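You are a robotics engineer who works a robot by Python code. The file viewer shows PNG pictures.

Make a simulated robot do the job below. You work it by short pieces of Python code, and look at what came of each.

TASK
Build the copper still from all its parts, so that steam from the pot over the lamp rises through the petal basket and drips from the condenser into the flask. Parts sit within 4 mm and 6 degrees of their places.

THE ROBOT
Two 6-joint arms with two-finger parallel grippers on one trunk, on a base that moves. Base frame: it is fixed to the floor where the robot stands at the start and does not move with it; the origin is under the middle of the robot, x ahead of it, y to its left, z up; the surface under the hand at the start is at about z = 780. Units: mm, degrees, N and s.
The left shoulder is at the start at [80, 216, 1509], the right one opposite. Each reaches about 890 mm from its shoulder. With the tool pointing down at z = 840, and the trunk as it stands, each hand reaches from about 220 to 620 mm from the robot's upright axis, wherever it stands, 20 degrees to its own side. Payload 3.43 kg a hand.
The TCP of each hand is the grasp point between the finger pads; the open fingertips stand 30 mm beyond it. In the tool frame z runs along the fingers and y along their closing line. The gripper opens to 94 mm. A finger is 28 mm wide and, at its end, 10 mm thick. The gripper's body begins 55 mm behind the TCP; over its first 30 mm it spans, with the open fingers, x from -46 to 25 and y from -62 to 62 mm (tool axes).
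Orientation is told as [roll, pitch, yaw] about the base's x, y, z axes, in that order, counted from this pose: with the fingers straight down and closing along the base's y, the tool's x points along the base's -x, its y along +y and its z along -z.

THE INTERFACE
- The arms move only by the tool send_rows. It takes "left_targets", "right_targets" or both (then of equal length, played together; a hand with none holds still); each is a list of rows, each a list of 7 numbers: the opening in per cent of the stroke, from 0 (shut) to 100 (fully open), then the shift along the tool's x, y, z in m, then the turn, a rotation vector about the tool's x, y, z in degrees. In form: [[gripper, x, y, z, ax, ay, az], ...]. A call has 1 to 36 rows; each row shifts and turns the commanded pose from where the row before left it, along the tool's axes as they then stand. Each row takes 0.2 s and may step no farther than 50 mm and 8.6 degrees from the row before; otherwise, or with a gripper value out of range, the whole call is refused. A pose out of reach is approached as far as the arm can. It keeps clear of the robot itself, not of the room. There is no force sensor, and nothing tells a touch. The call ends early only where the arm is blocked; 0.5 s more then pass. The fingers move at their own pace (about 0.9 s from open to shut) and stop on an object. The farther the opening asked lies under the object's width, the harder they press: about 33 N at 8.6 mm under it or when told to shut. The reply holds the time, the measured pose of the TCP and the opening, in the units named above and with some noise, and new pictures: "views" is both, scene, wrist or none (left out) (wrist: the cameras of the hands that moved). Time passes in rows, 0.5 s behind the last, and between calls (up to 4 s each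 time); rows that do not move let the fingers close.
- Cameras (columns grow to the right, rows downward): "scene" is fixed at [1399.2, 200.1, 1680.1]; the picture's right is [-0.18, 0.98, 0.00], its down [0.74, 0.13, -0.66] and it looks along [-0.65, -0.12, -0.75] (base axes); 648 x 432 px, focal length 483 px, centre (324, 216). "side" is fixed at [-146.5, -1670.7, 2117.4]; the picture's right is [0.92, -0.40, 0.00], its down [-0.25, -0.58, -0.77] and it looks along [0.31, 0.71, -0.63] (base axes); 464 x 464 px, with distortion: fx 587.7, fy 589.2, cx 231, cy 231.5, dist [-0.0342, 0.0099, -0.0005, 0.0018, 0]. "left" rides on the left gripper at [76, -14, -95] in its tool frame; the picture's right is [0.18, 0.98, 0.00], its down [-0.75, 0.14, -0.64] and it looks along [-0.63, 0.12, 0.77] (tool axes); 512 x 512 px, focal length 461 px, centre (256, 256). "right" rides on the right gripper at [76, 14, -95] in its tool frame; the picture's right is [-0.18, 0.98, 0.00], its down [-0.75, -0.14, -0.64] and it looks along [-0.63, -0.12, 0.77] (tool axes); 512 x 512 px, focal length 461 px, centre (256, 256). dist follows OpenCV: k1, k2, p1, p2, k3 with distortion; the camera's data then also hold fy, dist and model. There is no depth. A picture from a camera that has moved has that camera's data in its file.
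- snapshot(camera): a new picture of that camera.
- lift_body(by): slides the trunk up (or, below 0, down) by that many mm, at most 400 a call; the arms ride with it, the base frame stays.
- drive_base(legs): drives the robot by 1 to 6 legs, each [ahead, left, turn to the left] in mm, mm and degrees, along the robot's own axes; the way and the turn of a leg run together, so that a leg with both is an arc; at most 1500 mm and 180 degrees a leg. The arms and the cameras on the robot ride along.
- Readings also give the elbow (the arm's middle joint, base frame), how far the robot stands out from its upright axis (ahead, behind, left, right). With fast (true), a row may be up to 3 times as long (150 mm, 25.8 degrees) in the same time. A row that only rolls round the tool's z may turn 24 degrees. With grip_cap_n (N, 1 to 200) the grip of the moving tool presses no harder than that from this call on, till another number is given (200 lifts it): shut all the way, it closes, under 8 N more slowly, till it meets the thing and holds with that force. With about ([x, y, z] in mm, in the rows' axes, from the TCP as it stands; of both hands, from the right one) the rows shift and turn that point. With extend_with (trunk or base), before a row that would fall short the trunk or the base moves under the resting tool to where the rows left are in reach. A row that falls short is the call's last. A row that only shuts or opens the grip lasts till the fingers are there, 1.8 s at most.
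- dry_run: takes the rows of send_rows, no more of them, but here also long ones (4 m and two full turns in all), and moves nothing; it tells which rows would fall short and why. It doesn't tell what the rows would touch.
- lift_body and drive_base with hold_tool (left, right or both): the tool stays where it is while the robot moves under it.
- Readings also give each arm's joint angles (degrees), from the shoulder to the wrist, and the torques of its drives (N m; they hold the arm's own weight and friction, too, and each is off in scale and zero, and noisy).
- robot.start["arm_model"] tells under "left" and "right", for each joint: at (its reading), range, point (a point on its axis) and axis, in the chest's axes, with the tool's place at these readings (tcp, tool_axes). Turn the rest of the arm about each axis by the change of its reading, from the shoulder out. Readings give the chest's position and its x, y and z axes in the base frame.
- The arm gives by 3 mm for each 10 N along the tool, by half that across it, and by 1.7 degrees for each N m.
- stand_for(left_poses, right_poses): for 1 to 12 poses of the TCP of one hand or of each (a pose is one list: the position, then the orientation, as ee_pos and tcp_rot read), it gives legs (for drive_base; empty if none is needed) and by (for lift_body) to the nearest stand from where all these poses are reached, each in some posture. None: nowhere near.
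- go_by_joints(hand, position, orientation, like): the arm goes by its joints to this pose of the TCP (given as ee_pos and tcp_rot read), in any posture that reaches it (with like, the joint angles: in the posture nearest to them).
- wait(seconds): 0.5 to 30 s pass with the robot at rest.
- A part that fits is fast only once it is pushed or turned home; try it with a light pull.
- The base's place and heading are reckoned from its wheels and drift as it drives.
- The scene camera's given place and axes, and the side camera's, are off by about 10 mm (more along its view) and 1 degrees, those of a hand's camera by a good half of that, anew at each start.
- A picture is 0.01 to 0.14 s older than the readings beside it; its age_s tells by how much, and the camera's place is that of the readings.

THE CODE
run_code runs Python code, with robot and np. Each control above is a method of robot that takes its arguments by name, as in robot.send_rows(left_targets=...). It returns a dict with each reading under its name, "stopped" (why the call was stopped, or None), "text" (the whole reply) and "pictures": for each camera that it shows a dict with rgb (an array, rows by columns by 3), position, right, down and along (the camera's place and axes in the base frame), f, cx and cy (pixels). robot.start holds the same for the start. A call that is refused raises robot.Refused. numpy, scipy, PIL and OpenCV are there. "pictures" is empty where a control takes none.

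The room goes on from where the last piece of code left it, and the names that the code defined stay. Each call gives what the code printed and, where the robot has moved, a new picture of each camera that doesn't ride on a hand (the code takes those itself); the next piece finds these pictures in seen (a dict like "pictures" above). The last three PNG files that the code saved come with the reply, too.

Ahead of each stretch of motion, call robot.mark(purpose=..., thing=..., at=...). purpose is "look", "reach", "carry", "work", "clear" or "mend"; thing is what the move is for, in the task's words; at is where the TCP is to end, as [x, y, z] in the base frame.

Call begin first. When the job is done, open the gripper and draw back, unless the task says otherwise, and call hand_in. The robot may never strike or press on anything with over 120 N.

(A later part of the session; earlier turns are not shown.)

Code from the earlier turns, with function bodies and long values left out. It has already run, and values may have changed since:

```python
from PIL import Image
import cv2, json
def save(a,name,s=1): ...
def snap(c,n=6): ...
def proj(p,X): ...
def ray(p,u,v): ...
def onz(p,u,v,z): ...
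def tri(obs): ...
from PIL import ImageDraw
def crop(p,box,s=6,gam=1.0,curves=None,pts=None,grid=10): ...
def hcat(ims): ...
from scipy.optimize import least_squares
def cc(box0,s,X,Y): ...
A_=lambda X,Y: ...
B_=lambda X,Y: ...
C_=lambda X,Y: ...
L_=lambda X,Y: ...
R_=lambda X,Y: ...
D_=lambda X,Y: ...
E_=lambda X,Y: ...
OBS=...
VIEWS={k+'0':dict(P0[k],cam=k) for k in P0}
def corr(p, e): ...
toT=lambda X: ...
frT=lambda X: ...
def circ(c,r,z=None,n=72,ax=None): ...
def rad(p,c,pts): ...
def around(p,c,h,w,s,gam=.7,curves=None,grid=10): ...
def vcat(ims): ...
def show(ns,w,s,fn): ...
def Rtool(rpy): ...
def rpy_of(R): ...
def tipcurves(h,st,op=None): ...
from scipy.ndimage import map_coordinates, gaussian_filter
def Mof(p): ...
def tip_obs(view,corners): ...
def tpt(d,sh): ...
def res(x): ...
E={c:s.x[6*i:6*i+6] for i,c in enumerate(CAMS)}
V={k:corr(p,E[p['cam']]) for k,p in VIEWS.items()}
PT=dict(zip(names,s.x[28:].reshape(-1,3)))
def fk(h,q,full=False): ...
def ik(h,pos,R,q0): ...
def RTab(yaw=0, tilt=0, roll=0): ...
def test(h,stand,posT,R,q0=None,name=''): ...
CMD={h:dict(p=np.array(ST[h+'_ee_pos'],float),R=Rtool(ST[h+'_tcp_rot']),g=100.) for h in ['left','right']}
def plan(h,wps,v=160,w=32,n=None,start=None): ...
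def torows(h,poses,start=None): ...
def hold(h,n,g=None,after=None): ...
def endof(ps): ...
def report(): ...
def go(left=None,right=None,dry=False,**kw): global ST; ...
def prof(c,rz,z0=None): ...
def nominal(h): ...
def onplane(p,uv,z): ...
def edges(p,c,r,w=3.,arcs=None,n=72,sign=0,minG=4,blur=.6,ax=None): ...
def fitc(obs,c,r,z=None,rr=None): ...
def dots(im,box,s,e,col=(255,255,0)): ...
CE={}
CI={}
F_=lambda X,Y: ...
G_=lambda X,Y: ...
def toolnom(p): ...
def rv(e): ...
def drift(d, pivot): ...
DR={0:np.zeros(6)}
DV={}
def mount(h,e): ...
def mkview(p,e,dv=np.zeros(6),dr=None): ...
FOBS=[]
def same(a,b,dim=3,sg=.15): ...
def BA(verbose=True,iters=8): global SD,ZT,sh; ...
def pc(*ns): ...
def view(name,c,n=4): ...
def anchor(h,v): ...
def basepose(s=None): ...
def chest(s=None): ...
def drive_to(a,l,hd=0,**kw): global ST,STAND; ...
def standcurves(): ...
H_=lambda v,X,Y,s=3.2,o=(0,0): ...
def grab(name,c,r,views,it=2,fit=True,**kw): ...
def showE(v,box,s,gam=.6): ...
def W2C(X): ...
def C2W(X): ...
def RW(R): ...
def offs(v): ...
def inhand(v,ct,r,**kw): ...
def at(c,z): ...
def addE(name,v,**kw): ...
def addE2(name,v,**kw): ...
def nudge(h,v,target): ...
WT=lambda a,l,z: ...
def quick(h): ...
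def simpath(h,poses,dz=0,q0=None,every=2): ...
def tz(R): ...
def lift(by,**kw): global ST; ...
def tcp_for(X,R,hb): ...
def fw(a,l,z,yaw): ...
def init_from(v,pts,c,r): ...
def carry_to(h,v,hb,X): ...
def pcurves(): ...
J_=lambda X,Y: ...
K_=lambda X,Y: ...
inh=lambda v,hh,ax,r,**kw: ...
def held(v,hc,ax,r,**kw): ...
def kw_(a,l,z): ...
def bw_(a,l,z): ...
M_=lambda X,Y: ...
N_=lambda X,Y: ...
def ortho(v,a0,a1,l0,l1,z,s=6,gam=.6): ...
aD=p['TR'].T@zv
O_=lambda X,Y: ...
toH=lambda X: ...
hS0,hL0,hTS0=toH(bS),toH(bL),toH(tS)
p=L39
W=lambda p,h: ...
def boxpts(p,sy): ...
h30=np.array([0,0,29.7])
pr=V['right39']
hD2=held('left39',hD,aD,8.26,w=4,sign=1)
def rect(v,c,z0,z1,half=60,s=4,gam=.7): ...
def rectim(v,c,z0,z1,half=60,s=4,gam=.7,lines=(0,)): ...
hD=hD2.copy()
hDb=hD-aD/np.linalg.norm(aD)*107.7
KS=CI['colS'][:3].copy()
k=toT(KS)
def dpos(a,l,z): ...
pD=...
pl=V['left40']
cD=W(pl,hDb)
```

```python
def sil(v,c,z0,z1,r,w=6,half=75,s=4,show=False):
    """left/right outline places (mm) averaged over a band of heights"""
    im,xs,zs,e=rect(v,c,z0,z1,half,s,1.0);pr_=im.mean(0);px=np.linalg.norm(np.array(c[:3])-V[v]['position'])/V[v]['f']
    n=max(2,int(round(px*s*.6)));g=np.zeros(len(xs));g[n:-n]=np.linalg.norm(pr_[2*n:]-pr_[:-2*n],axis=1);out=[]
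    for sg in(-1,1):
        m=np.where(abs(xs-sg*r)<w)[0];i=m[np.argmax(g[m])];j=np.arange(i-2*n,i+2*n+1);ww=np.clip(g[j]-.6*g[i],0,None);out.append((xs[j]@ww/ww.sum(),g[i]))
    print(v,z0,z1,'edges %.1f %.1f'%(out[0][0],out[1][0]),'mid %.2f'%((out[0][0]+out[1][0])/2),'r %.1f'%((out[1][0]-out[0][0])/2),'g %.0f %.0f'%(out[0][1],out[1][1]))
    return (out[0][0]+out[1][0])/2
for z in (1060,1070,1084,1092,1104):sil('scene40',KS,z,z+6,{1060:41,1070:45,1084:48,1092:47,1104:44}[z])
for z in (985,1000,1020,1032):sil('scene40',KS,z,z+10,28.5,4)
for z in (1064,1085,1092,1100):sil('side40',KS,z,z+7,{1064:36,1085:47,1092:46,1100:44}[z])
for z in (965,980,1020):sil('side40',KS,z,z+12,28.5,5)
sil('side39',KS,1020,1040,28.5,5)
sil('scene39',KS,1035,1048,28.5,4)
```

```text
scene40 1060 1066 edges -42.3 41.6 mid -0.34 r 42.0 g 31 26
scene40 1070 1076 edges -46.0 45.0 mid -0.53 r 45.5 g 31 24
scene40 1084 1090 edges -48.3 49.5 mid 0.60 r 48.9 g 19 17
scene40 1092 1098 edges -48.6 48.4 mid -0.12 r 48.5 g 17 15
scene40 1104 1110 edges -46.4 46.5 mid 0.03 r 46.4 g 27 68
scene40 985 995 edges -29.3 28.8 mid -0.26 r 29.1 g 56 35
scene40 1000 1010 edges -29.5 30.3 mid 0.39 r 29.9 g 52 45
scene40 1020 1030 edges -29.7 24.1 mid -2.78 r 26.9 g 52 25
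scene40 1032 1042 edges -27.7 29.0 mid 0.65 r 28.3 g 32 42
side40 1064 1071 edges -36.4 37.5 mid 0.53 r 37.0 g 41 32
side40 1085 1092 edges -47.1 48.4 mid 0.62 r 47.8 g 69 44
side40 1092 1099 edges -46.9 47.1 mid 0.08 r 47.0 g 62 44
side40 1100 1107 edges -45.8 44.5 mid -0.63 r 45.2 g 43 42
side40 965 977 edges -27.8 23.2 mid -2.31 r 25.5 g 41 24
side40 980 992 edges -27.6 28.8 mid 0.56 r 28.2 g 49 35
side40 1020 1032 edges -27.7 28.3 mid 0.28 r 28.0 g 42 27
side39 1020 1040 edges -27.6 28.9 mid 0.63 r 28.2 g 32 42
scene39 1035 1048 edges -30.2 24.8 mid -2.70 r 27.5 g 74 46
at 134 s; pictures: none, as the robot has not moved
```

```python
p0=CMD['left']['p'].copy()
robot.mark(purpose='carry',thing='dome',at=[float(x) for x in p0+[0,0,-21]])
go(left=plan('left',[(p0+frT([.4,-.2,-13]),None,None)],v=25,n=4));d=quick('left')
if d[2]<0:
    go(left=plan('left',[(p0+frT([.4,-.2,-21]),None,None)],v=20,n=3));d=quick('left')
L41=view('left41','left');S41=view('scene41','scene',8);D41=view('side41','side',8)
pl=V['left41'];hq=held('left41',hD,aD,8.26,w=4,sign=1);print('top',toT(W(pl,hq)))
hcat([rectim('scene41',KS,950,1180,70,4,lines=(0,-29,29,-49,49)),rectim('side41',KS,950,1180,70,4,lines=(0,-29,29,-49,49)),crop(pl,(0,0,512,512),1.4,.8,grid=0)]).save('a.png')
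```

```text
left T [ 530.3  781.7 1157.7] meas-cmd [ 0.9  1.2 -2.4] rot [-0.2 -0.2  0.3] open 24.3 q [-21.8, 18.6, 0.0, 109.2, 1.6, -99.6, -2.3]
right T [ 515.   584.9 1228.2] meas-cmd [ 1.6  2.4 -0.5] rot [-0.5  0.6  0.2] open 20.4 q [-7.7, -13.4, 0.0, 125.2, -19.0, -23.6, -68.0]
t 134.8 base [263.9, 707.8, -21.5] chest [263.7, 706.3, 1506.1] stopped None
left lag [ 1.   1.  -1.6] true [ 534.5  781.6 1158.1] tq [0.44, 15.27, -0.7, 7.63, -0.13, 0.84, 0.31]
left T [ 531.4  781.  1152.1] meas-cmd [1.9 0.6 0. ] rot [-0.2 -0.1  0.3] open 24.3 q [-21.9, 17.9, 0.0, 108.5, 1.6, -98.3, -2.3]
right T [ 515.1  584.9 1228.2] meas-cmd [ 1.7  2.4 -0.5] rot [-0.5  0.6  0.2] open 20.4 q [-7.7, -13.4, 0.0, 125.2, -19.0, -23.6, -68.0]
t 135.7 base [264.0, 707.8, -21.5] chest [263.9, 706.3, 1506.1] stopped None
left lag [ 0.9  0.3 -0.7] true [ 534.4  780.9 1151.1] tq [0.08, 15.76, -0.59, 7.45, -0.19, 0.93, 0.34]
left41 in hand [ 0.6 -0.2 13.7] was [ 0.6 -0.2 13.7] res 0.10 72
top [ 539.7  778.4 1138.7]
at 136 s; pictures: scene, side, a.png
```

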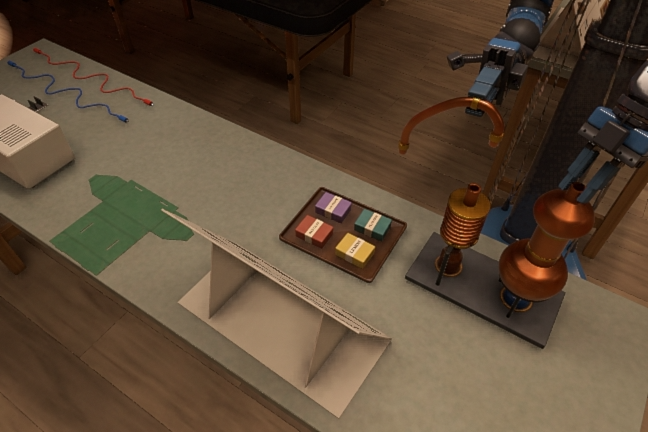

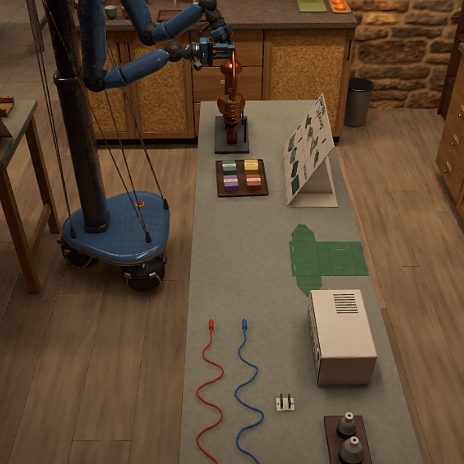

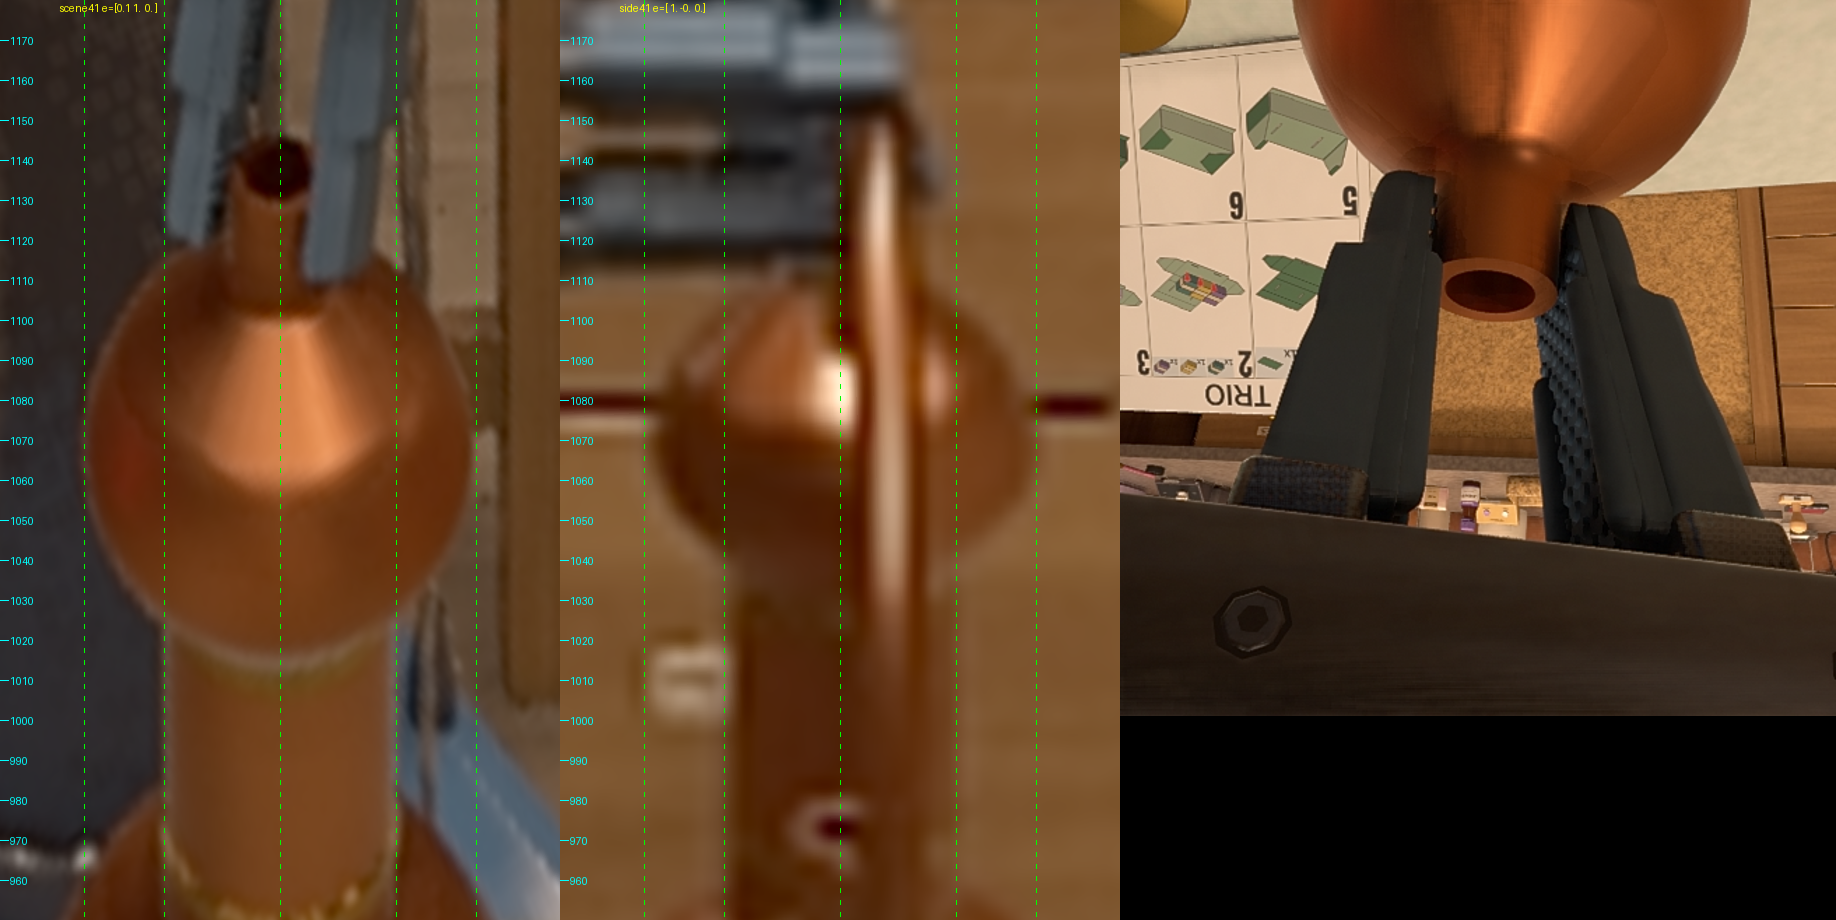

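```python
robot.mark(purpose='work',thing='dome',at=[float(x) for x in p0+[0,0,-26]])
go(left=plan('left',[(p0+frT([.4,-.2,-26]),None,None)],v=15,n=2));d=quick('left')
L42=view('left42','left');S42=view('scene42','scene',8);D42=view('side42','side',8)
pl=V['left42'];hq=held('left42',hD,aD,8.26,w=4,sign=1);print('top',toT(W(pl,hq)))
hcat([rectim('scene42',KS,950,1180,70,4,lines=(0,-29,29,-49,49)),rectim('side42',KS,950,1180,70,4,lines=(0,-29,29,-49,49)),crop(pl,(0,0,512,512),1.4,.8,grid=0)]).save('a.png')
```

```text
left T [ 530.5  781.6 1149.7] meas-cmd [1.  1.2 2.6] rot [-0.4 -0.7  0. ] open 24.3 q [-21.9, 17.5, 0.0, 108.5, 1.5, -97.4, -2.3]
right T [ 514.6  584.8 1228. ] meas-cmd [ 1.2  2.3 -0.7] rot [-0.5  0.5  0.2] open 20.4 q [-7.7, -13.4, 0.0, 125.2, -19.1, -23.5, -67.9]
t 136.6 base [263.9, 707.8, -21.5] chest [261.9, 706.4, 1506.5] stopped None
left lag [0.3 1.  2.3] true [ 533.7  781.6 1149.1] tq [-0.19, 10.41, -0.45, 4.25, -0.03, -0.04, 0.37]
left42 in hand [ 0.6 -0.2 13.8] was [ 0.6 -0.2 13.7] res 0.12 72
top [ 539.3  779.  1136.7]
at 137 s; pictures: scene, side, a.png
```

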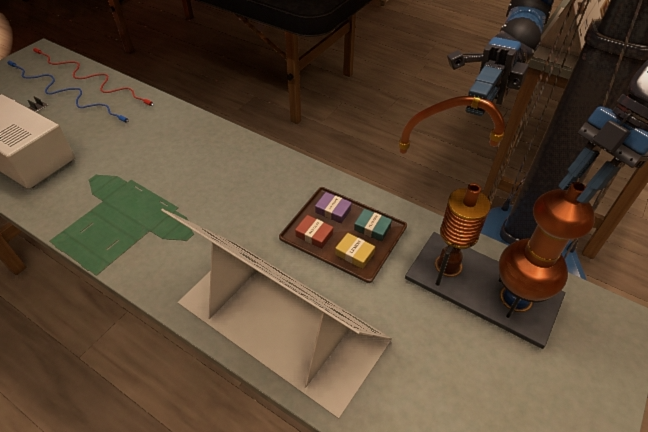

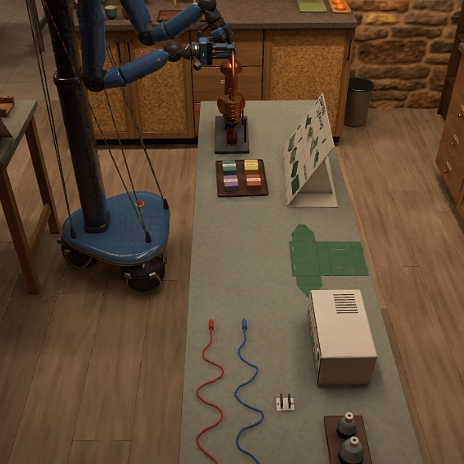

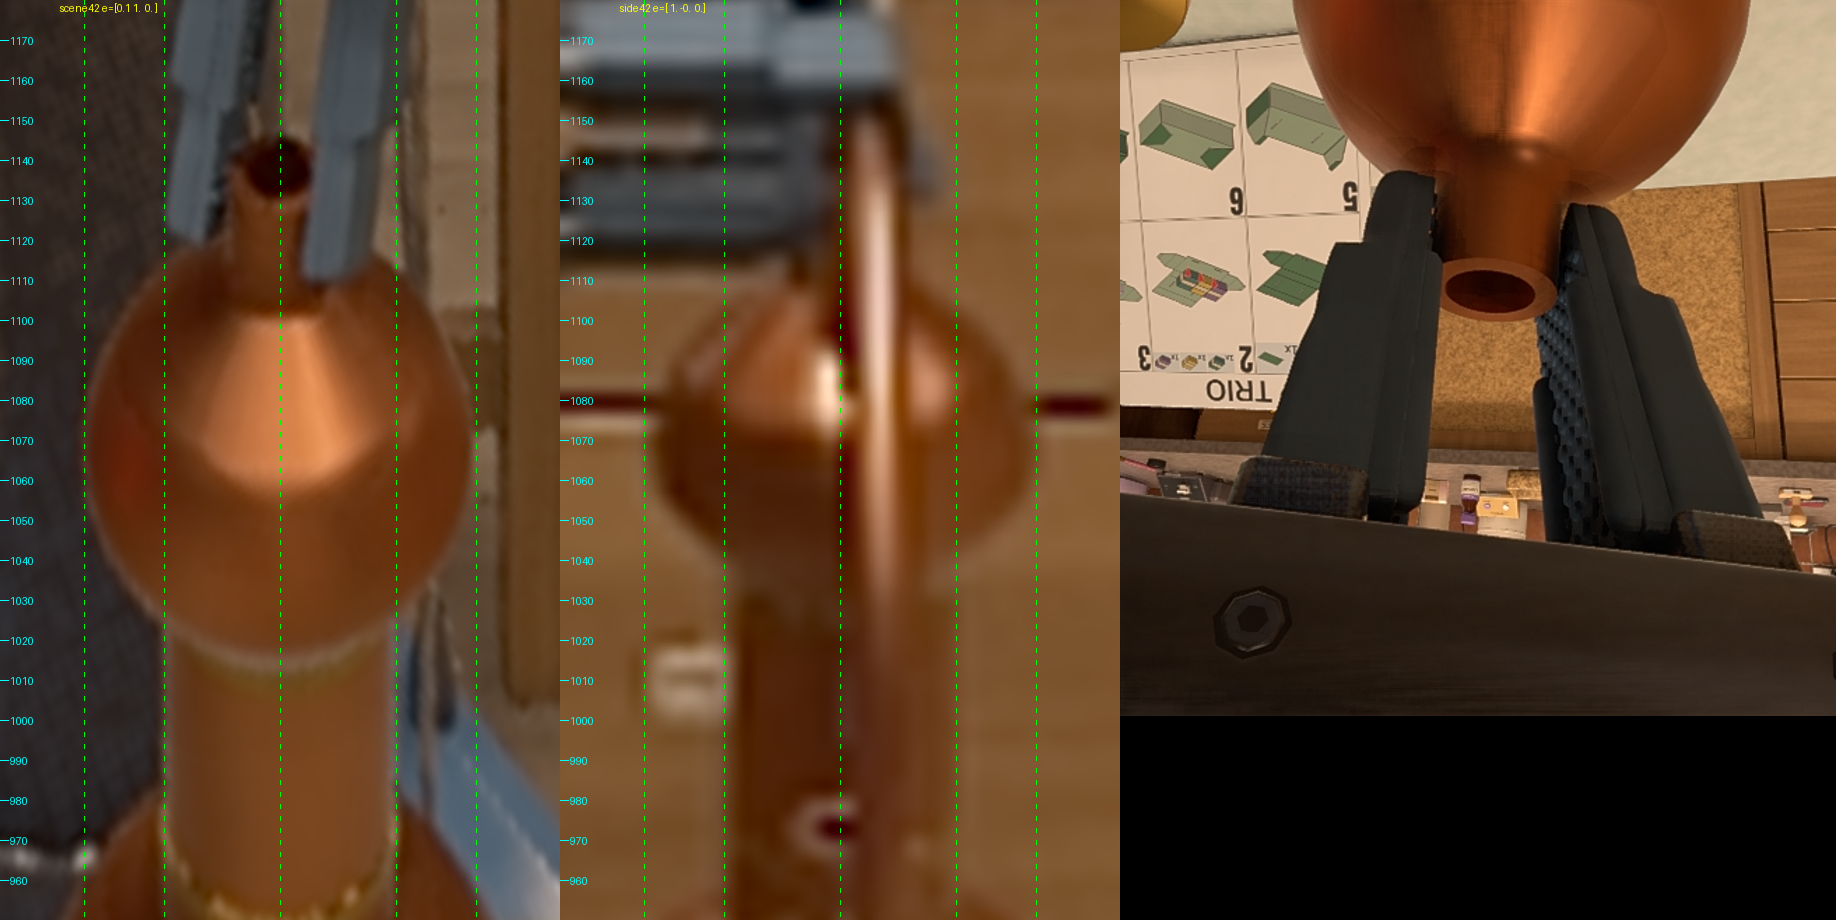

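```python
def fakecam(h,P,R):
    Rm,tm=mount(h,E[h]);M=R@Rm;q=dict(position=P+R@tm,right=M[:,0],down=M[:,1],along=M[:,2],f=461.,cx=256.,cy=256.);return q
DN=frT([539.5,778.6,1138]);CS=CI['condS'][:3]
pr=V['right39'];pp=np.array([W(pr,x) for x in [hS0,hL0]])
for (a,l,z,yaw,tilt) in [(445,915,1195,-58,48),(445,915,1180,-55,45),(440,925,1185,-52,42),(430,915,1175,-50,45),(450,930,1185,-55,40)]:
    R=RTab(yaw,tilt);P=frT([a,l,z]);c=fakecam('left',P,R)
    print((a,l,z,yaw,tilt),'cam',toT(c['position']),np.round(proj(c,np.array([DN,CS,*pp]))).tolist())
    simpath('left',plan('left',[(W2C(P),RW(R),None)]),every=99)
```

```text
(445, 915, 1195, -58, 48) cam [ 375.8  997.7 1203.2] [[251.0, 168.0], [156.0, 84.0], [136.0, 230.0], [93.0, 153.0]]
0 [ 526.8  784.5 1148.5] [-21.2  17.    0.  109.    2.5 -97.6  -3.8] err 0.0 dq 2 elb [ 176.3  921.4 1171.3] wr [ 438.   826.1 1328.5]
8 [ 441.9  915.5 1195.3] [  12.1    4.6    0.   127.1   47.1 -105.8  -47.4] err 0.0 dq 2 elb [ 107.6  985.  1148.6] wr [ 362.1 1045.3 1332.4]
(445, 915, 1180, -55, 45) cam [ 371.9  993.5 1193.8] [[231.0, 205.0], [133.0, 116.0], [111.0, 263.0], [66.0, 182.0]]
0 [ 526.3  785.3 1148.2] [-21.1  16.9   0.  109.1   2.5 -97.6  -4. ] err 0.0 dq 2 elb [ 175.8  921.8 1171. ] wr [ 437.5  826.9 1328.2]
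7 [ 441.9  915.5 1180.3] [  10.4    3.2    0.   127.2   42.2 -104.4  -46.3] err 0.0 dq 2 elb [  99.6  981.3 1147.1] wr [ 359.6 1034.8 1325.2]
(440, 925, 1185, -52, 42) cam [ 363.4  998.9 1204.3] [[211.0, 213.0], [113.0, 130.0], [89.0, 272.0], [43.0, 194.0]]
0 [ 526.1  785.6 1148.4] [-21.1  17.    0.  109.2   2.4 -97.8  -3.9] err 0.0 dq 2 elb [ 175.9  921.7 1171.1] wr [ 437.5  826.9 1328.6]
7 [ 437.   925.5 1185.3] [  10.6    3.6    0.   129.5   39.1 -107.2  -43.4] err 0.0 dq 2 elb [ 101.7  981.9 1147.4] wr [ 353.3 1034.2 1337.6]
(430, 915, 1175, -50, 45) cam [ 350.3  986.8 1188.8] [[224.0, 215.0], [116.0, 119.0], [93.0, 266.0], [40.0, 181.0]]
0 [ 525.8  785.3 1148.1] [-21.2  16.8   0.  109.2   2.4 -97.6  -3.8] err 0.0 dq 1 elb [ 175.2  921.8 1170.8] wr [ 436.8  826.6 1328. ]
7 [ 426.9  915.6 1175.3] [  10.    -1.1    0.   131.2   39.4 -101.4  -43.3] err 0.0 dq 2 elb [  73.   975.6 1143.8] wr [ 334.6 1027.3 1320.2]
(450, 930, 1185, -55, 40) cam [ 377.8 1007.2 1208. ] [[207.0, 222.0], [117.0, 145.0], [93.0, 286.0], [53.0, 211.0]]
0 [ 526.5  785.8 1148.4] [-21.   17.    0.  109.1   2.5 -97.8  -4.1] err 0.0 dq 2 elb [ 176.4  921.7 1171.3] wr [ 438.1  827.1 1328.7]
7 [ 447.   930.5 1185.3] [  10.7    6.8    0.   126.5   39.2 -110.2  -45.6] err 0.0 dq 1 elb [ 121.2  986.2 1151.4] wr [ 372.2 1038.9 1342.3]
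at 137 s; pictures: none, as the robot has not moved
```

```python
Pf=WT(445,918,1195);Rf=RW(RTab(-64,48))
robot.mark(purpose='clear',thing='dome',at=[float(x) for x in Pf])
p1=CMD['left']['p']+[0,0,4.5];R0=CMD['left']['R']
a1=[(p1,R0,CMD['left']['g']),(p1,R0,50.)]
a1+=hold('left',1,50.,a1)
a2=plan('left',[(p1-tz(R0)*38,None,75),(Pf,Rf,100)],v=150,w=34,start=endof(a1))
for x in a2:print(toT(x[0]),round(x[2]))
simpath('left',a2,every=3)
go(left=a1+a2)
L43=view('left43','left',8);S43=view('scene43','scene',8);D43=view('side43','side',8);R43=view('right43','right',8)
cs=[circ(CI[k][:3],CI[k][3]) for k in ['condS','condP']]+[circ(DN,8.26)]
crop(V['left43'],(0,0,512,512),2.2,.8,curves=cs,grid=50).save('a.png')
hcat([rectim('scene43',KS,950,1180,70,4,lines=(0,-29,29,-49,49)),rectim('side43',KS,950,1180,70,4,lines=(0,-29,29,-49,49))]).save('b.png')
```

```text
[ 526.7  781.2 1158.3] 54
[ 518.5  784.5 1178.3] 66
[ 505.9  793.  1187.2] 77
[ 493.8  805.4 1190. ] 81
[ 482.   821.6 1192.2] 85
[ 470.6  841.7 1193.7] 89
[ 459.8  865.7 1194.7] 93
[ 449.6  893.5 1195.2] 97
[ 443.8  912.  1195.3] 99
[ 441.9  918.5 1195.3] 100
0 [ 526.7  781.2 1158.3] [-21.9  18.3   0.  109.4   1.4 -99.7  -2.4] err 0.0 dq 2 elb [ 182.4  917.  1174.4] wr [ 438.6  819.9 1339.3]
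3 [ 493.8  805.4 1190. ] [ -16.6   13.9    0.   121.1   11.2 -103.5  -12.3] err 0.0 dq 6 elb [ 161.7  937.2 1163.9] wr [ 403.5  870.5 1362.2]
6 [ 459.8  865.7 1194.7] [   0.3    7.2    0.   126.7   35.2 -103.9  -35.8] err 0.0 dq 9 elb [ 125.5  971.9 1151.9] wr [ 379.6  978.4 1345.9]
9 [ 441.9  918.5 1195.3] [  13.3    6.9    0.   124.2   50.6 -109.4  -51.6] err 0.0 dq 2 elb [ 120.9  989.9 1151.5] wr [ 376.1 1055.9 1332.4]
left T [ 442.   919.8 1192.4] meas-cmd [ 0.1  1.3 -2.9] rot [-0.2 -0.3  0.2] open 94.0 q [13.7, 6.4, 0.0, 124.1, 50.8, -108.9, -52.2]
right T [ 516.2  583.4 1227. ] meas-cmd [ 2.7  0.9 -1.7] rot [-0.5  0.6  0.2] open 20.4 q [-7.7, -13.4, 0.0, 125.2, -19.0, -23.6, -68.0]
t 140.0 base [263.9, 707.8, -21.5] chest [263.4, 705.8, 1506.1] stopped None
at 140 s; pictures: scene, side, a.png, b.png
```

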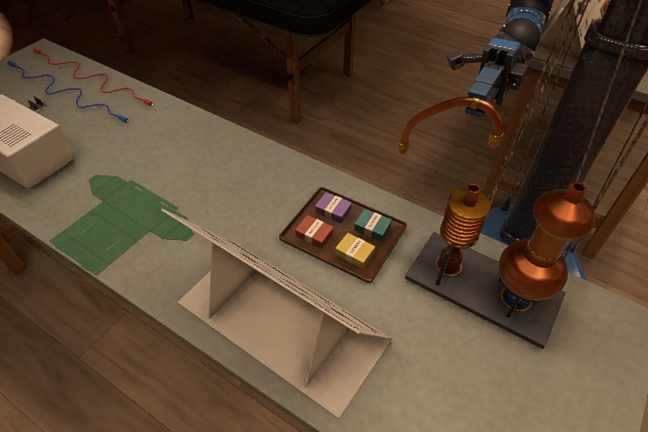

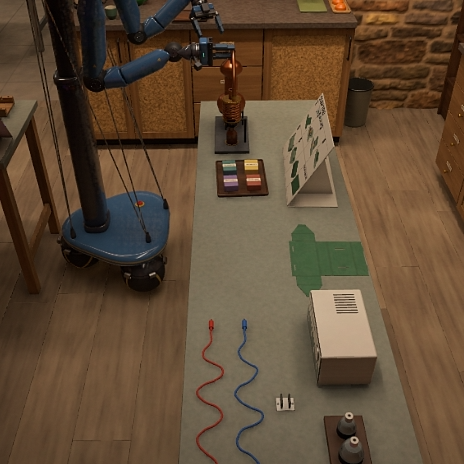

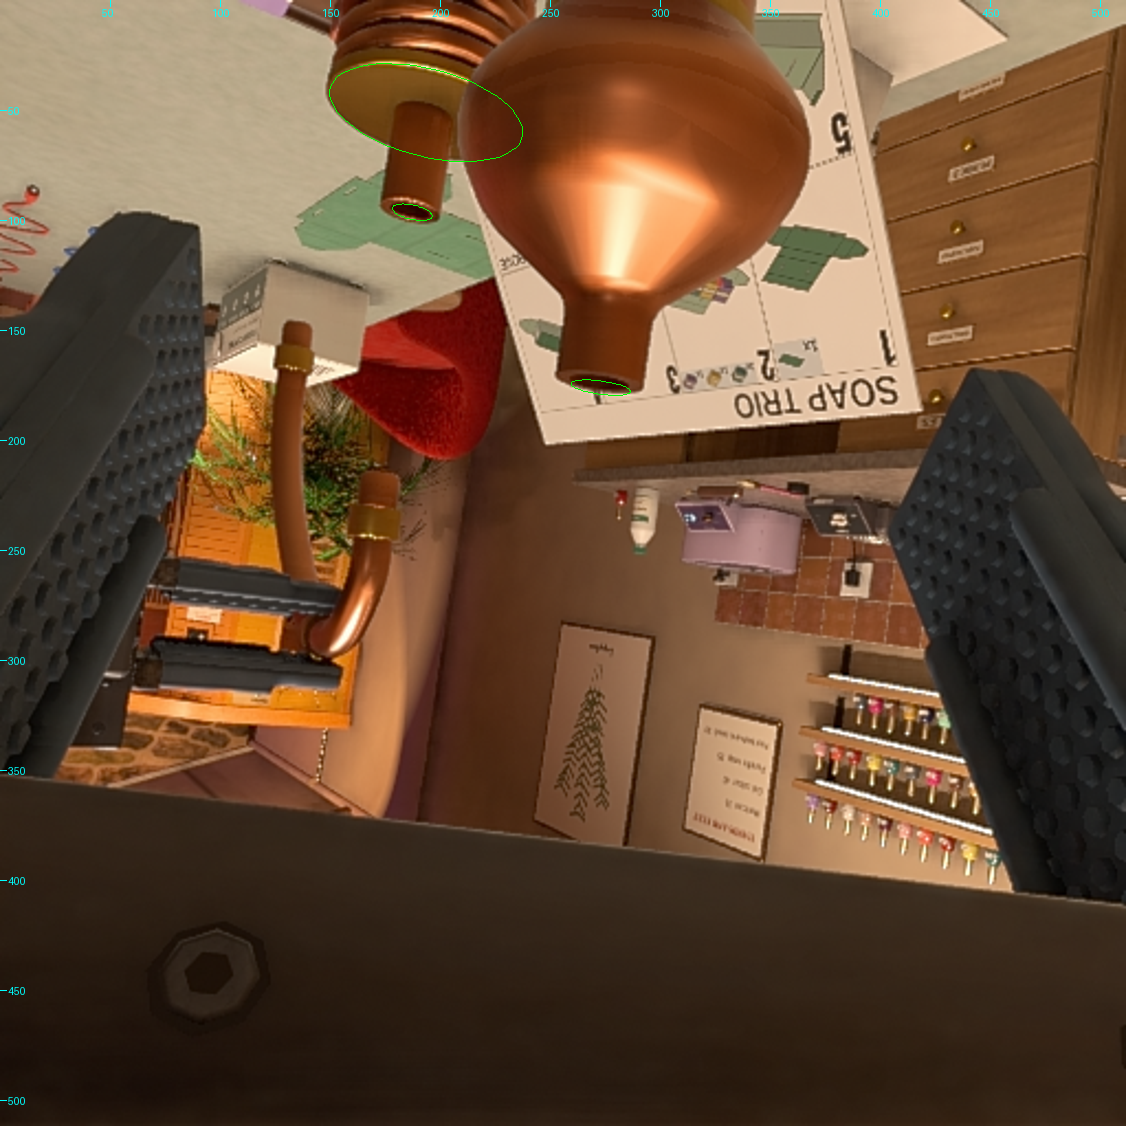

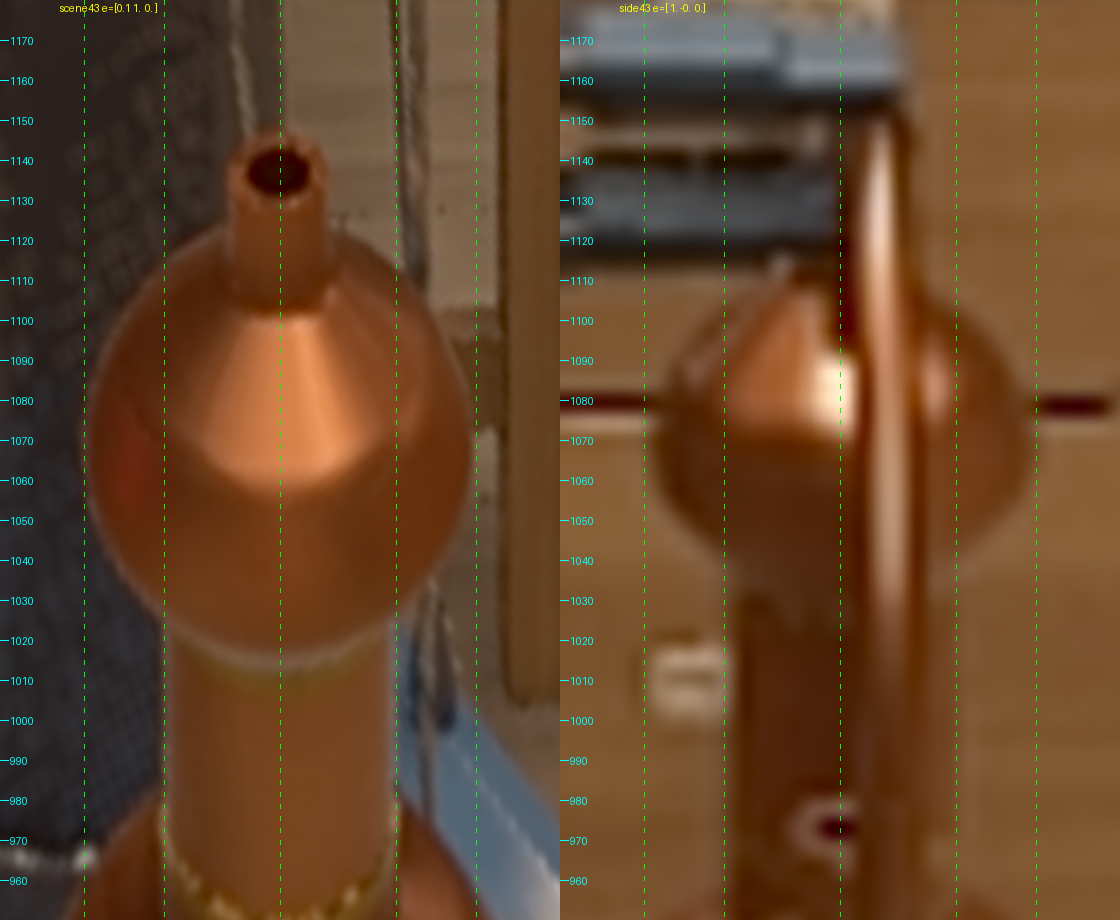

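```python
addE2('condS','left43',w=2,sign=1);addE2('condS','scene43',w=2,sign=1);addE2('condP','left43',w=2,arcs=[(100,200)])
grab('domeS',DN,8.26,{'left43':dict(sign=1,w=2),'scene43':dict(sign=1,w=2)})
OBS['cardT'].append(('left43',920/2.2,411/2.2))
BA();pc(['condS','condP','domeS','colS'])
p=V['left43']
cs=[circ(CI[k][:3],CI[k][3]) for k in ['condS','domeS']]
hcat([crop(p,(115,135,155,185),16,.8,grid=5),crop(p,(150,205,190,255),16,.8,grid=5)]).save('a.png')
hcat([crop(V['scene43'],(390,130,415,160),26,.7,grid=5),crop(V['scene43'],(483,122,508,152),26,.7,grid=5)]).save('b.png')
hcat([crop(p,(165,75,210,110),14,.8,curves=cs,grid=5),crop(p,(248,150,300,185),14,.8,curves=cs,grid=5),crop(V['right43'],(380,240,500,340),4.5,.8,grid=10)]).save('c.png')
```

```text
None [ 537.9  625.7 1048.9] r 8.09 res 0.21 {'left43': 67}
None [ 539.9  623.8 1048.9] r 8.09 res 0.14 {'scene43': 67}
None [ 537.9  625.  1008.8] r 39.39 res 0.12 {'left43': 18}
domeS [ 540.   778.5 1137.3] r 8.44 res 0.34 {'left43': 55, 'scene43': 72}
scene [1.33, 1.97, -12.36, -0.2, 0.12, -0.07] [2.2, 2.04, 1.24, 0.1, 0.1, 0.07]
side [4.95, -1.02, 3.54, 0.06, -0.08, 0.37] [5.24, 5.06, 5.61, 0.14, 0.15, 0.14]
left [-2.84, 1.37, 14.48, 0.29, 0.19, -0.37] [0.2, 0.29, 0.53, 0.05, 0.06, 0.06]
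right [2.63, -3.36, -2.52, 0.05, 0.22, 0.14] [0.22, 0.3, 0.58, 0.05, 0.06, 0.06]
zt 781.2 tip [13.5  0.7 29.8] drift {1: [2.19, 1.76, -0.01, 0.02, -0.01, 0.61], 2: [7.15, -3.03, 0.15, -0.01, -0.01, 0.4], 3: [2.2, -0.87, -0.12, 0.01, 0.01, 0.53], 4: [12.71, -13.29, -0.11, 0.01, 0.02, 0.56], 5: [1.74, -8.01, -0.02, 0.03, 0.01, 0.6]} it 5
large [('domeS:left43', 1.6), ('tip:right1', 1.7)]
Traceback (most recent call last):
  File "code77", line 4, in <module>
    BA();pc(['condS','condP','domeS','colS'])
         ~~^^^^^^^^^^^^^^^^^^^^^^^^^^^^^^^^^^
  File "code13", line 103, in pc
    if n in CI:print(n,toT(CI[n][:3]),'r %.2f'%CI[n][3],'sd',SD.get(('C',n)))
       ^^^^^^^
TypeError: unhashable type: 'list'
at 140 s; pictures: none, as the robot has not moved
```

```python
pc('condS','condP','domeS','colS')
p=V['left43']
cs=[circ(CI[k][:3],CI[k][3]) for k in ['condS','domeS']]
hcat([crop(p,(115,135,155,185),16,.8,grid=5),crop(p,(150,205,190,255),16,.8,grid=5)]).save('a.png')
hcat([crop(V['scene43'],(390,130,415,160),26,.7,grid=5),crop(V['scene43'],(483,122,508,152),26,.7,grid=5)]).save('b.png')
hcat([crop(p,(165,75,210,110),14,.8,curves=cs,grid=5),crop(p,(248,150,300,185),14,.8,curves=cs,grid=5),crop(V['right43'],(380,240,500,340),4.5,.8,grid=10)]).save('c.png')
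```

```text
condS [ 539.7  624.  1048.5] r 8.07 sd [1.  0.7 0.5 0.1]
condP [ 539.6  624.1 1008.6] r 39.47 sd [1.  0.7 0.5 0.1]
domeS [ 540.6  778.6 1137.6] r 8.40 sd [1.2 0.8 0.6 0.1]
colS [ 539.5  778.8 1043.4] r 25.75 sd [1.1 0.8 0.7 0.1]
at 140 s; pictures: a.png, b.png, c.png
```

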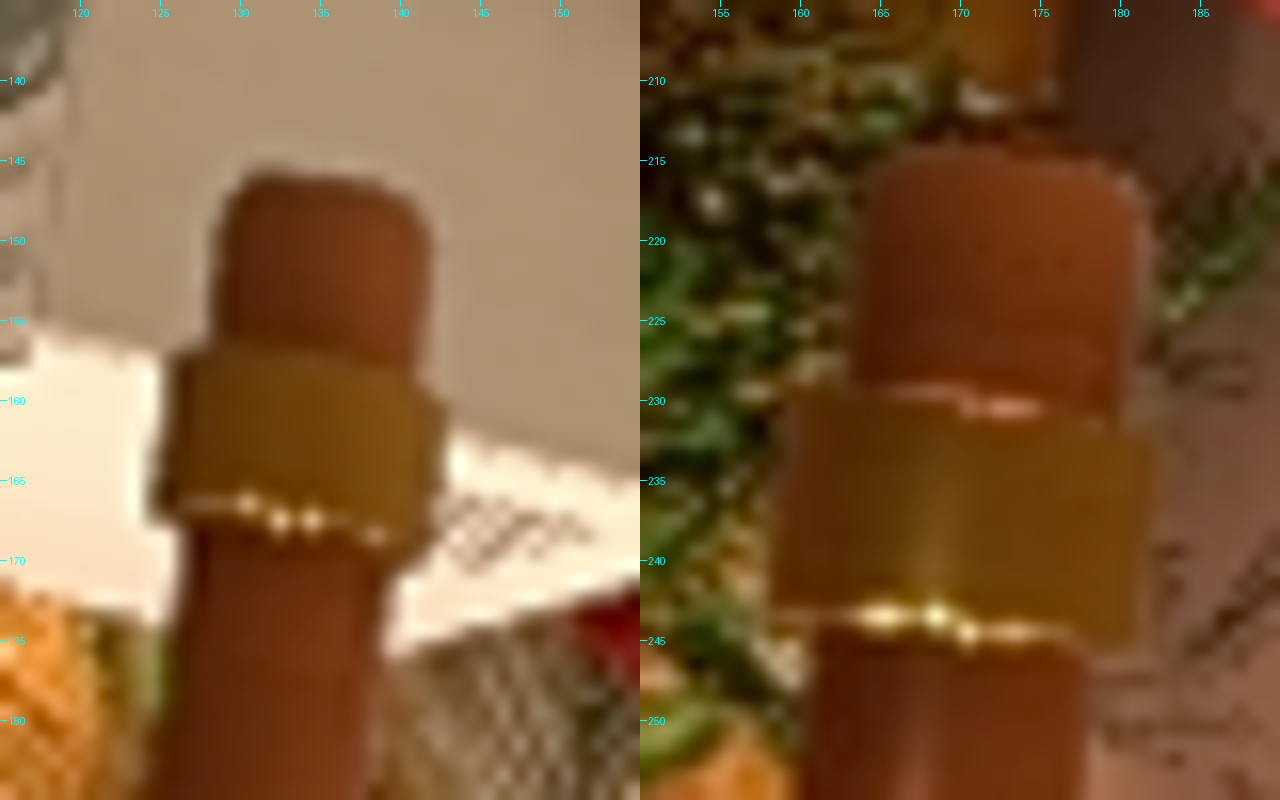

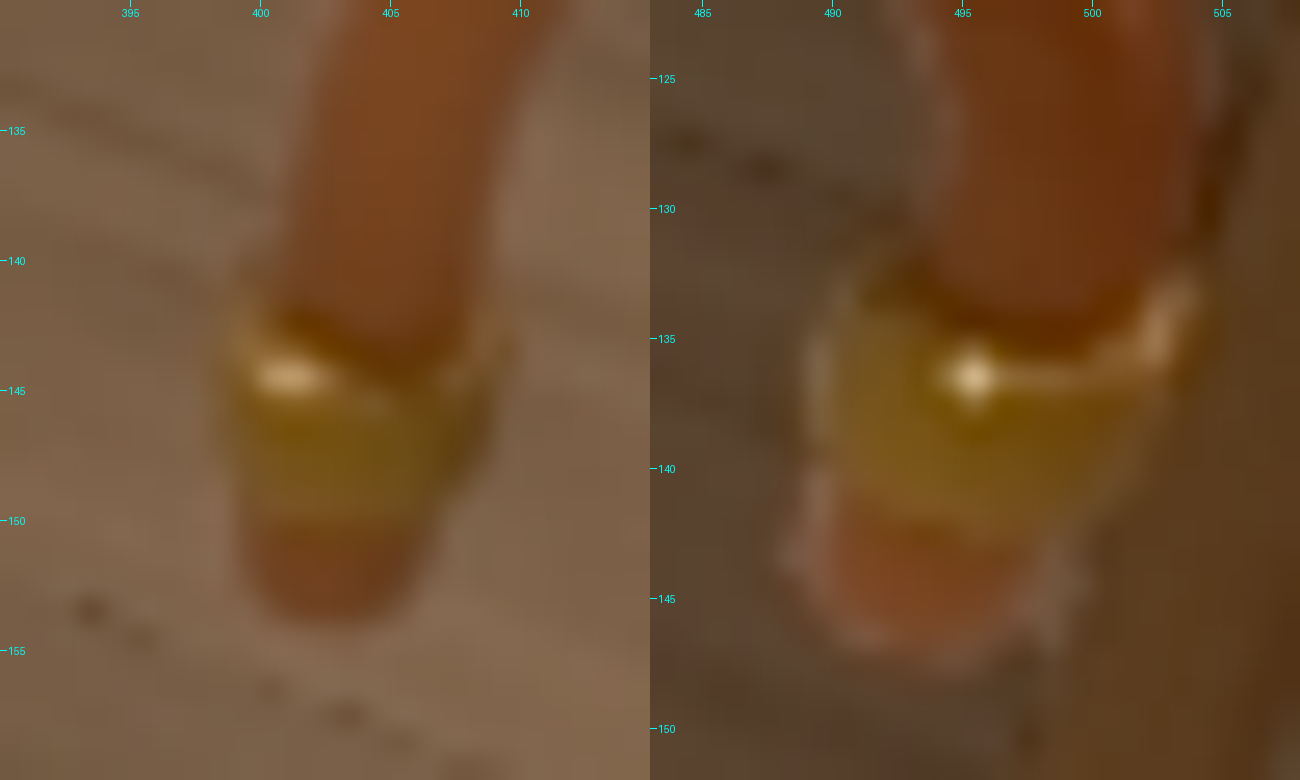

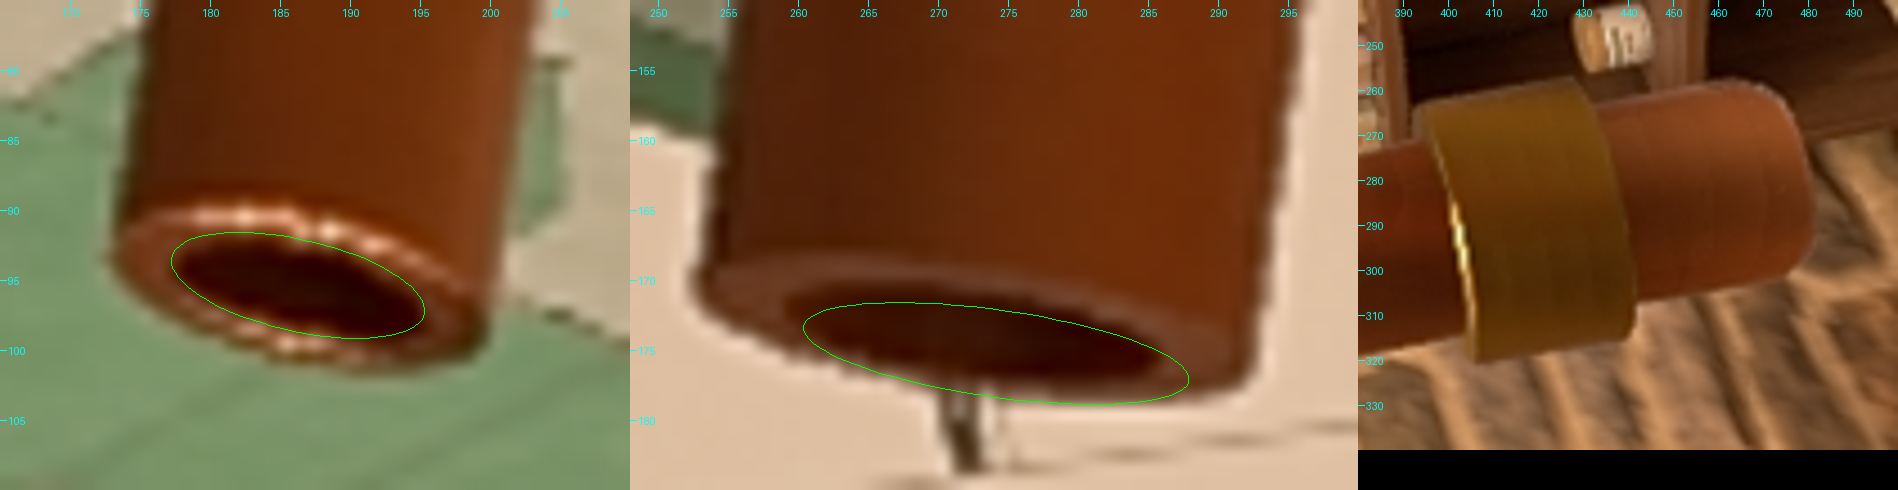

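```python
x=grab(None,CI['domeS'][:3],8.2,{'scene43':dict(sign=1,w=2)},z=1137.3);us=proj(V['scene43'],x[:3])[0]
del CE['domeS'];OBS['domeC']=[('scene43',us[0],us[1]),('left43',272.45,173.4)];PT['domeC']=x[:3].copy()
BA(False);pc('condS','condP','colS');print('dome',toT(PT['domeC']),np.round(DR[5],2),np.round(DV['left43'],2))
print(proj(V['left43'],PT['domeC']),proj(V['left43'],CI['condS'][:3]),proj(V['scene43'],PT['domeC']),us)
def contour(p,c,A,parts):
    """outline samples (3D point, outward 3D direction) of coaxial cylinders; A points to the tip"""
    d=c-p['position'];d/=np.linalg.norm(d);e=np.cross(A,d);e/=np.linalg.norm(e);f=np.cross(e,A);f*=-np.sign(f@d)  # f: towards the camera
    out=[]
    for kind,*q in parts:
        if kind=='side':
            s0,s1,r,n=q
            for s in np.linspace(s0,s1,n):
                for sg in(-1,1):out.append((c+s*A+sg*r*e,sg*e,A))
        if kind=='arc':   # the half of a circle that bulges towards the tip (way=1) or away (way=-1)
            s,r,way,lim,n=q;g=f*(1 if (A@d>0)==(way>0) else -1)
            for t in np.radians(np.linspace(-lim,lim,n)):out.append((c+s*A+r*(np.cos(t)*g+np.sin(t)*e),way*A,-np.sin(t)*g+np.cos(t)*e))
    return out
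def findE(p,C,w=2.,blur=.5):
    key='_g%.1f'%blur
    if key not in p:p[key]=np.stack([gaussian_filter(p['rgb'][:,:,i].astype(float),blur) for i in range(3)])
    im=p[key];ts=np.arange(-w-.5,w+.51,.125);out=[]
    for X,o,t in C:
        q=proj(p,X)[0];tg=proj(p,X+.3*t)[0]-q;m=np.array([tg[1],-tg[0]])/np.linalg.norm(tg);m*=np.sign(m@(proj(p,X+.3*o)[0]-q))
        P_=q+np.outer(ts,m)
        if P_.min()<1 or P_[:,0].max()>im.shape[2]-1 or P_[:,1].max()>im.shape[1]-1:continue
        v=np.stack([map_coordinates(im[i],[P_[:,1]-.5,P_[:,0]-.5],order=1) for i in range(3)],1)
        G=np.linalg.norm(v[8:]-v[:-8],axis=1);i=np.argmax(G)
        if G[i]<5 or i==0 or i==len(G)-1:continue
        j=np.arange(max(0,i-5),min(len(G),i+6));ww=np.clip(G[j]-.75*G[i],0,None);out.append((X,m,q+m*np.sum(ts[4:-4][j]*ww)/ww.sum()))
    return out
RP,RBD=7.55,10.2
def PARTS(v,tip=True):
    P=[('side',-4.5,4.5,RBD,5),('side',-18,-11,RP,4)]
    if tip:P+=[('side',12,16.5,RP,4),('arc',19.5,5.6,1,45,7)]
    if 'scene' in v:P+=[('arc',6,RBD,1,45,7)]
    return P
def fitend(c,A,views,it=3,w=2.,parts=PARTS,verbose=True):
    c=np.array(c,float)
    for i in range(it):
        Es={v:findE(V[v],contour(V[v],c,A,parts(v)),w if 'right' not in v else 2*w) for v in views}
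        def f(x):return np.concatenate([[(proj(V[v],X+x)[0]-u)@m*(np.linalg.norm(c-V[v]['position'])/V[v]['f'])**.5 for X,m,u in e] for v,e in Es.items()]+[x*.01])
        s=least_squares(f,np.zeros(3),loss='soft_l1',f_scale=.3);c=c+s.x
    if verbose:print(views,toT(c),'res %.2f'%np.median(abs(s.fun)),{v:len(e) for v,e in Es.items()})
    return c,Es
def showend(v,c,A,Es,half,s,gam=.75):
    u=proj(V[v],c+6*A)[0];box=(int(u[0]-half),int(u[1]-half),int(u[0]+half),int(u[1]+half));im=crop(V[v],box,s,gam,grid=0);d=ImageDraw.Draw(im)
    for X,o,t in contour(V[v],c,A,PARTS(v)):q=(proj(V[v],X)[0]-box[:2])*s;d.ellipse([q[0]-2,q[1]-2,q[0]+2,q[1]+2],fill=(0,255,0))
    for X,m,e in Es.get(v,[]):q=(e-box[:2])*s;d.ellipse([q[0]-2,q[1]-2,q[0]+2,q[1]+2],fill=(0,200,255))
    return im
bS,r_=tri([(V['left43'],170.15,237.6),(V['scene43'],496.2,135.8)]);print(toT(bS),r_)
bL,r_=tri([(V['left43'],133.65,163.7),(V['scene43'],403.9,144.4)]);print(toT(bL),r_)
dn=np.array([0,0,-1.])
bS,ES=fitend(bS,dn,['left43','scene43']);bL,EL=fitend(bL,dn,['left43','scene43'])
print('span',toT(bS-bL),'sockets',toT(PT['domeC']-CI['condS'][:3]))
pr=V['right43'];print('in hand',pr['TR'].T@(bS-pr['Tt']),pr['TR'].T@(bL-pr['Tt']),proj(pr,bS),proj(V['side43'],[bS,bL]))
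vcat([hcat([showend('left43',bS,dn,ES,28,8),showend('scene43',bS,dn,ES,16,14),showend('right43',bS,dn,ES,75,3)]),hcat([showend('left43',bL,dn,EL,22,10),showend('scene43',bL,dn,EL,16,14)])]).save('a.png')
```

```text
None [ 540.3  778.5 1137.3] r 7.85 res 0.09 {'scene43': 72}
condS [ 539.6  624.  1048.6] r 8.07 sd [1.  0.7 0.5 0.1]
condP [ 539.4  624.1 1008.7] r 39.49 sd [1.  0.7 0.5 0.1]
colS [ 539.4  778.7 1043.5] r 25.75 sd [1.1 0.8 0.7 0.1]
dome [ 539.4  778.5 1136.8] [ 1.9 -7.1  0.   0.   0.   0.6] [ 0.4 -0.   0.3  0.  -0.   0. ]
[[272.5 173.4]] [[186.3  95.4]] [[578.9 187.3]] [578.9 187.3]
[ 541.8  630.8 1177. ] [array([-0.1,  0. ]), array([-0.,  0.])]
[ 547.2  476.4 1090.1] [array([-0.2,  0.2]), array([-0. ,  0.2])]
['left43', 'scene43'] [ 541.8  631.5 1176.3] res 0.63 {'left43': 30, 'scene43': 39}
['left43', 'scene43'] [ 547.3  476.5 1090. ] res 0.21 {'left43': 33, 'scene43': 36}
span [ -5.5 155.   86.3] sockets [ -0.1 154.5  88.2]
in hand [-43.3  54.3  21.8] [117.9 128.5  22.5] [[421.  292.7]] [[231.9  58.5]
 [234.   96.4]]
at 140 s; pictures: a.png
```

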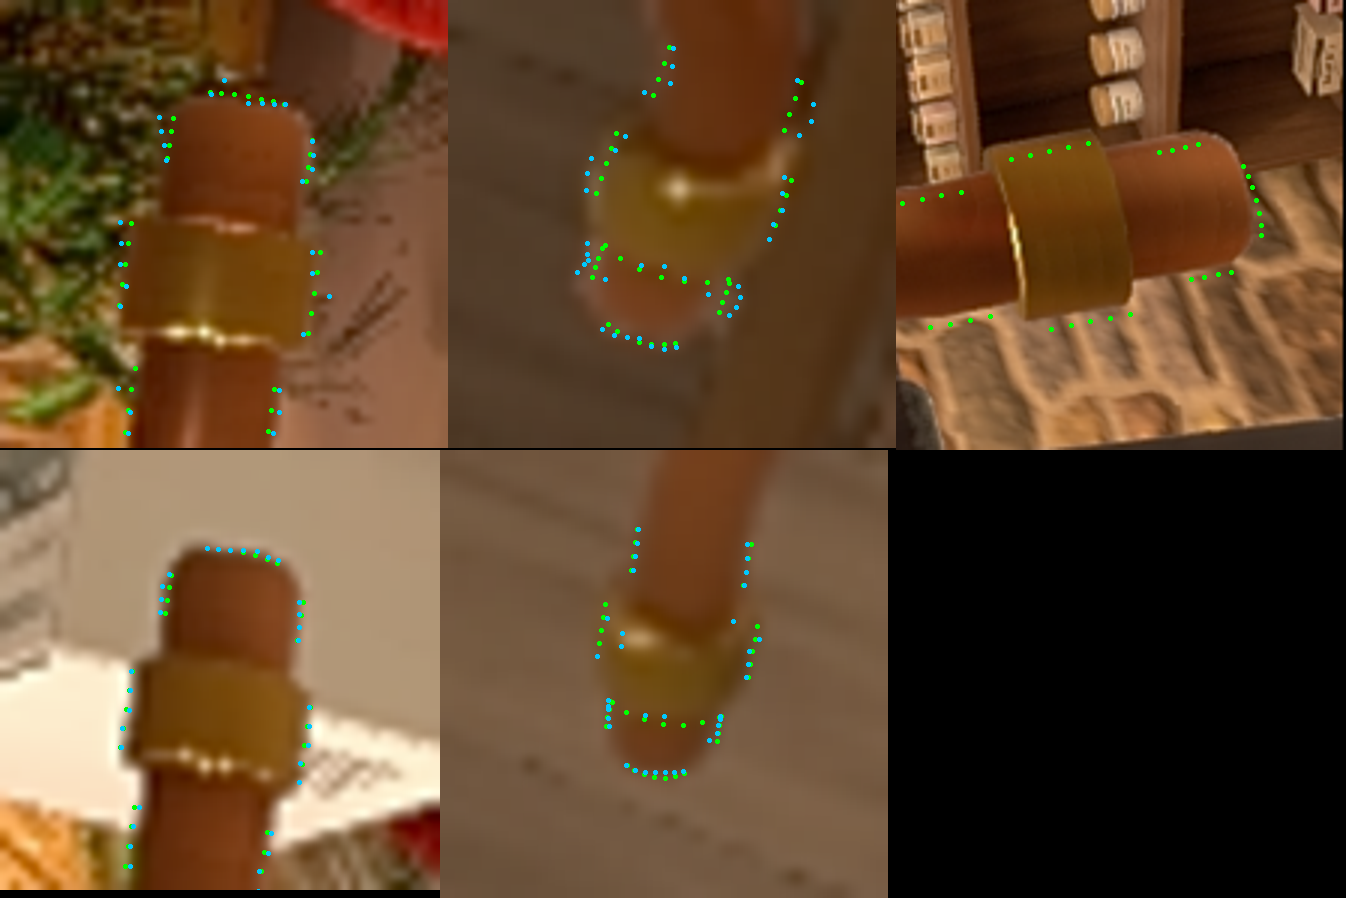

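```python
bS0=tri([(V['left43'],170.15,237.6),(V['scene43'],496.2,135.8)])[0];bS=(bS+bS0)/2
# centre line picked in the scene picture, then put on trial planes through S and L
sc_=np.array([(405.0,137),(406.8,131),(410,124.5),(416,117.8),(425,112.3),(437,107),(450,103.1),(462,101.6),(474.5,102.6),(485,106.2),(493,112.8),(497.6,121),(498.6,129)])
def line3(tilt):
    u=(bS-bL)/np.linalg.norm(bS-bL);n=np.cross(u,[0,0,1.]);n/=np.linalg.norm(n);n=rv(u*tilt)@n
    p=V['scene43'];d=np.array([ray(p,*x) for x in sc_]);return p['position']+d*(((bL-p['position'])@n)/(d@n))[:,None],n
ims=[]
for t in(-3,0,3):
    X,n=line3(t);print(t,toT(n*100),toT(X[8]))
    ims.append(crop(V['left43'],(110,140,200,320),5,.7,pts=X,grid=10))
hcat(ims+[crop(V['side43'],(222,40,246,105),14,.7,pts=line3(0)[0],grid=5)]).save('a.png')
crop(V['scene43'],(385,80,520,170),10,0.8,pts=line3(0)[0],grid=10).save('b.png')
```

```text
-3 [99.9  1.   4.6] [ 540.2  581.3 1222.1]
0 [99.9  3.6  0. ] [ 543.5  582.1 1224.4]
3 [99.7  6.1 -4.6] [ 547.   582.8 1226.8]
at 140 s; pictures: a.png, b.png
```

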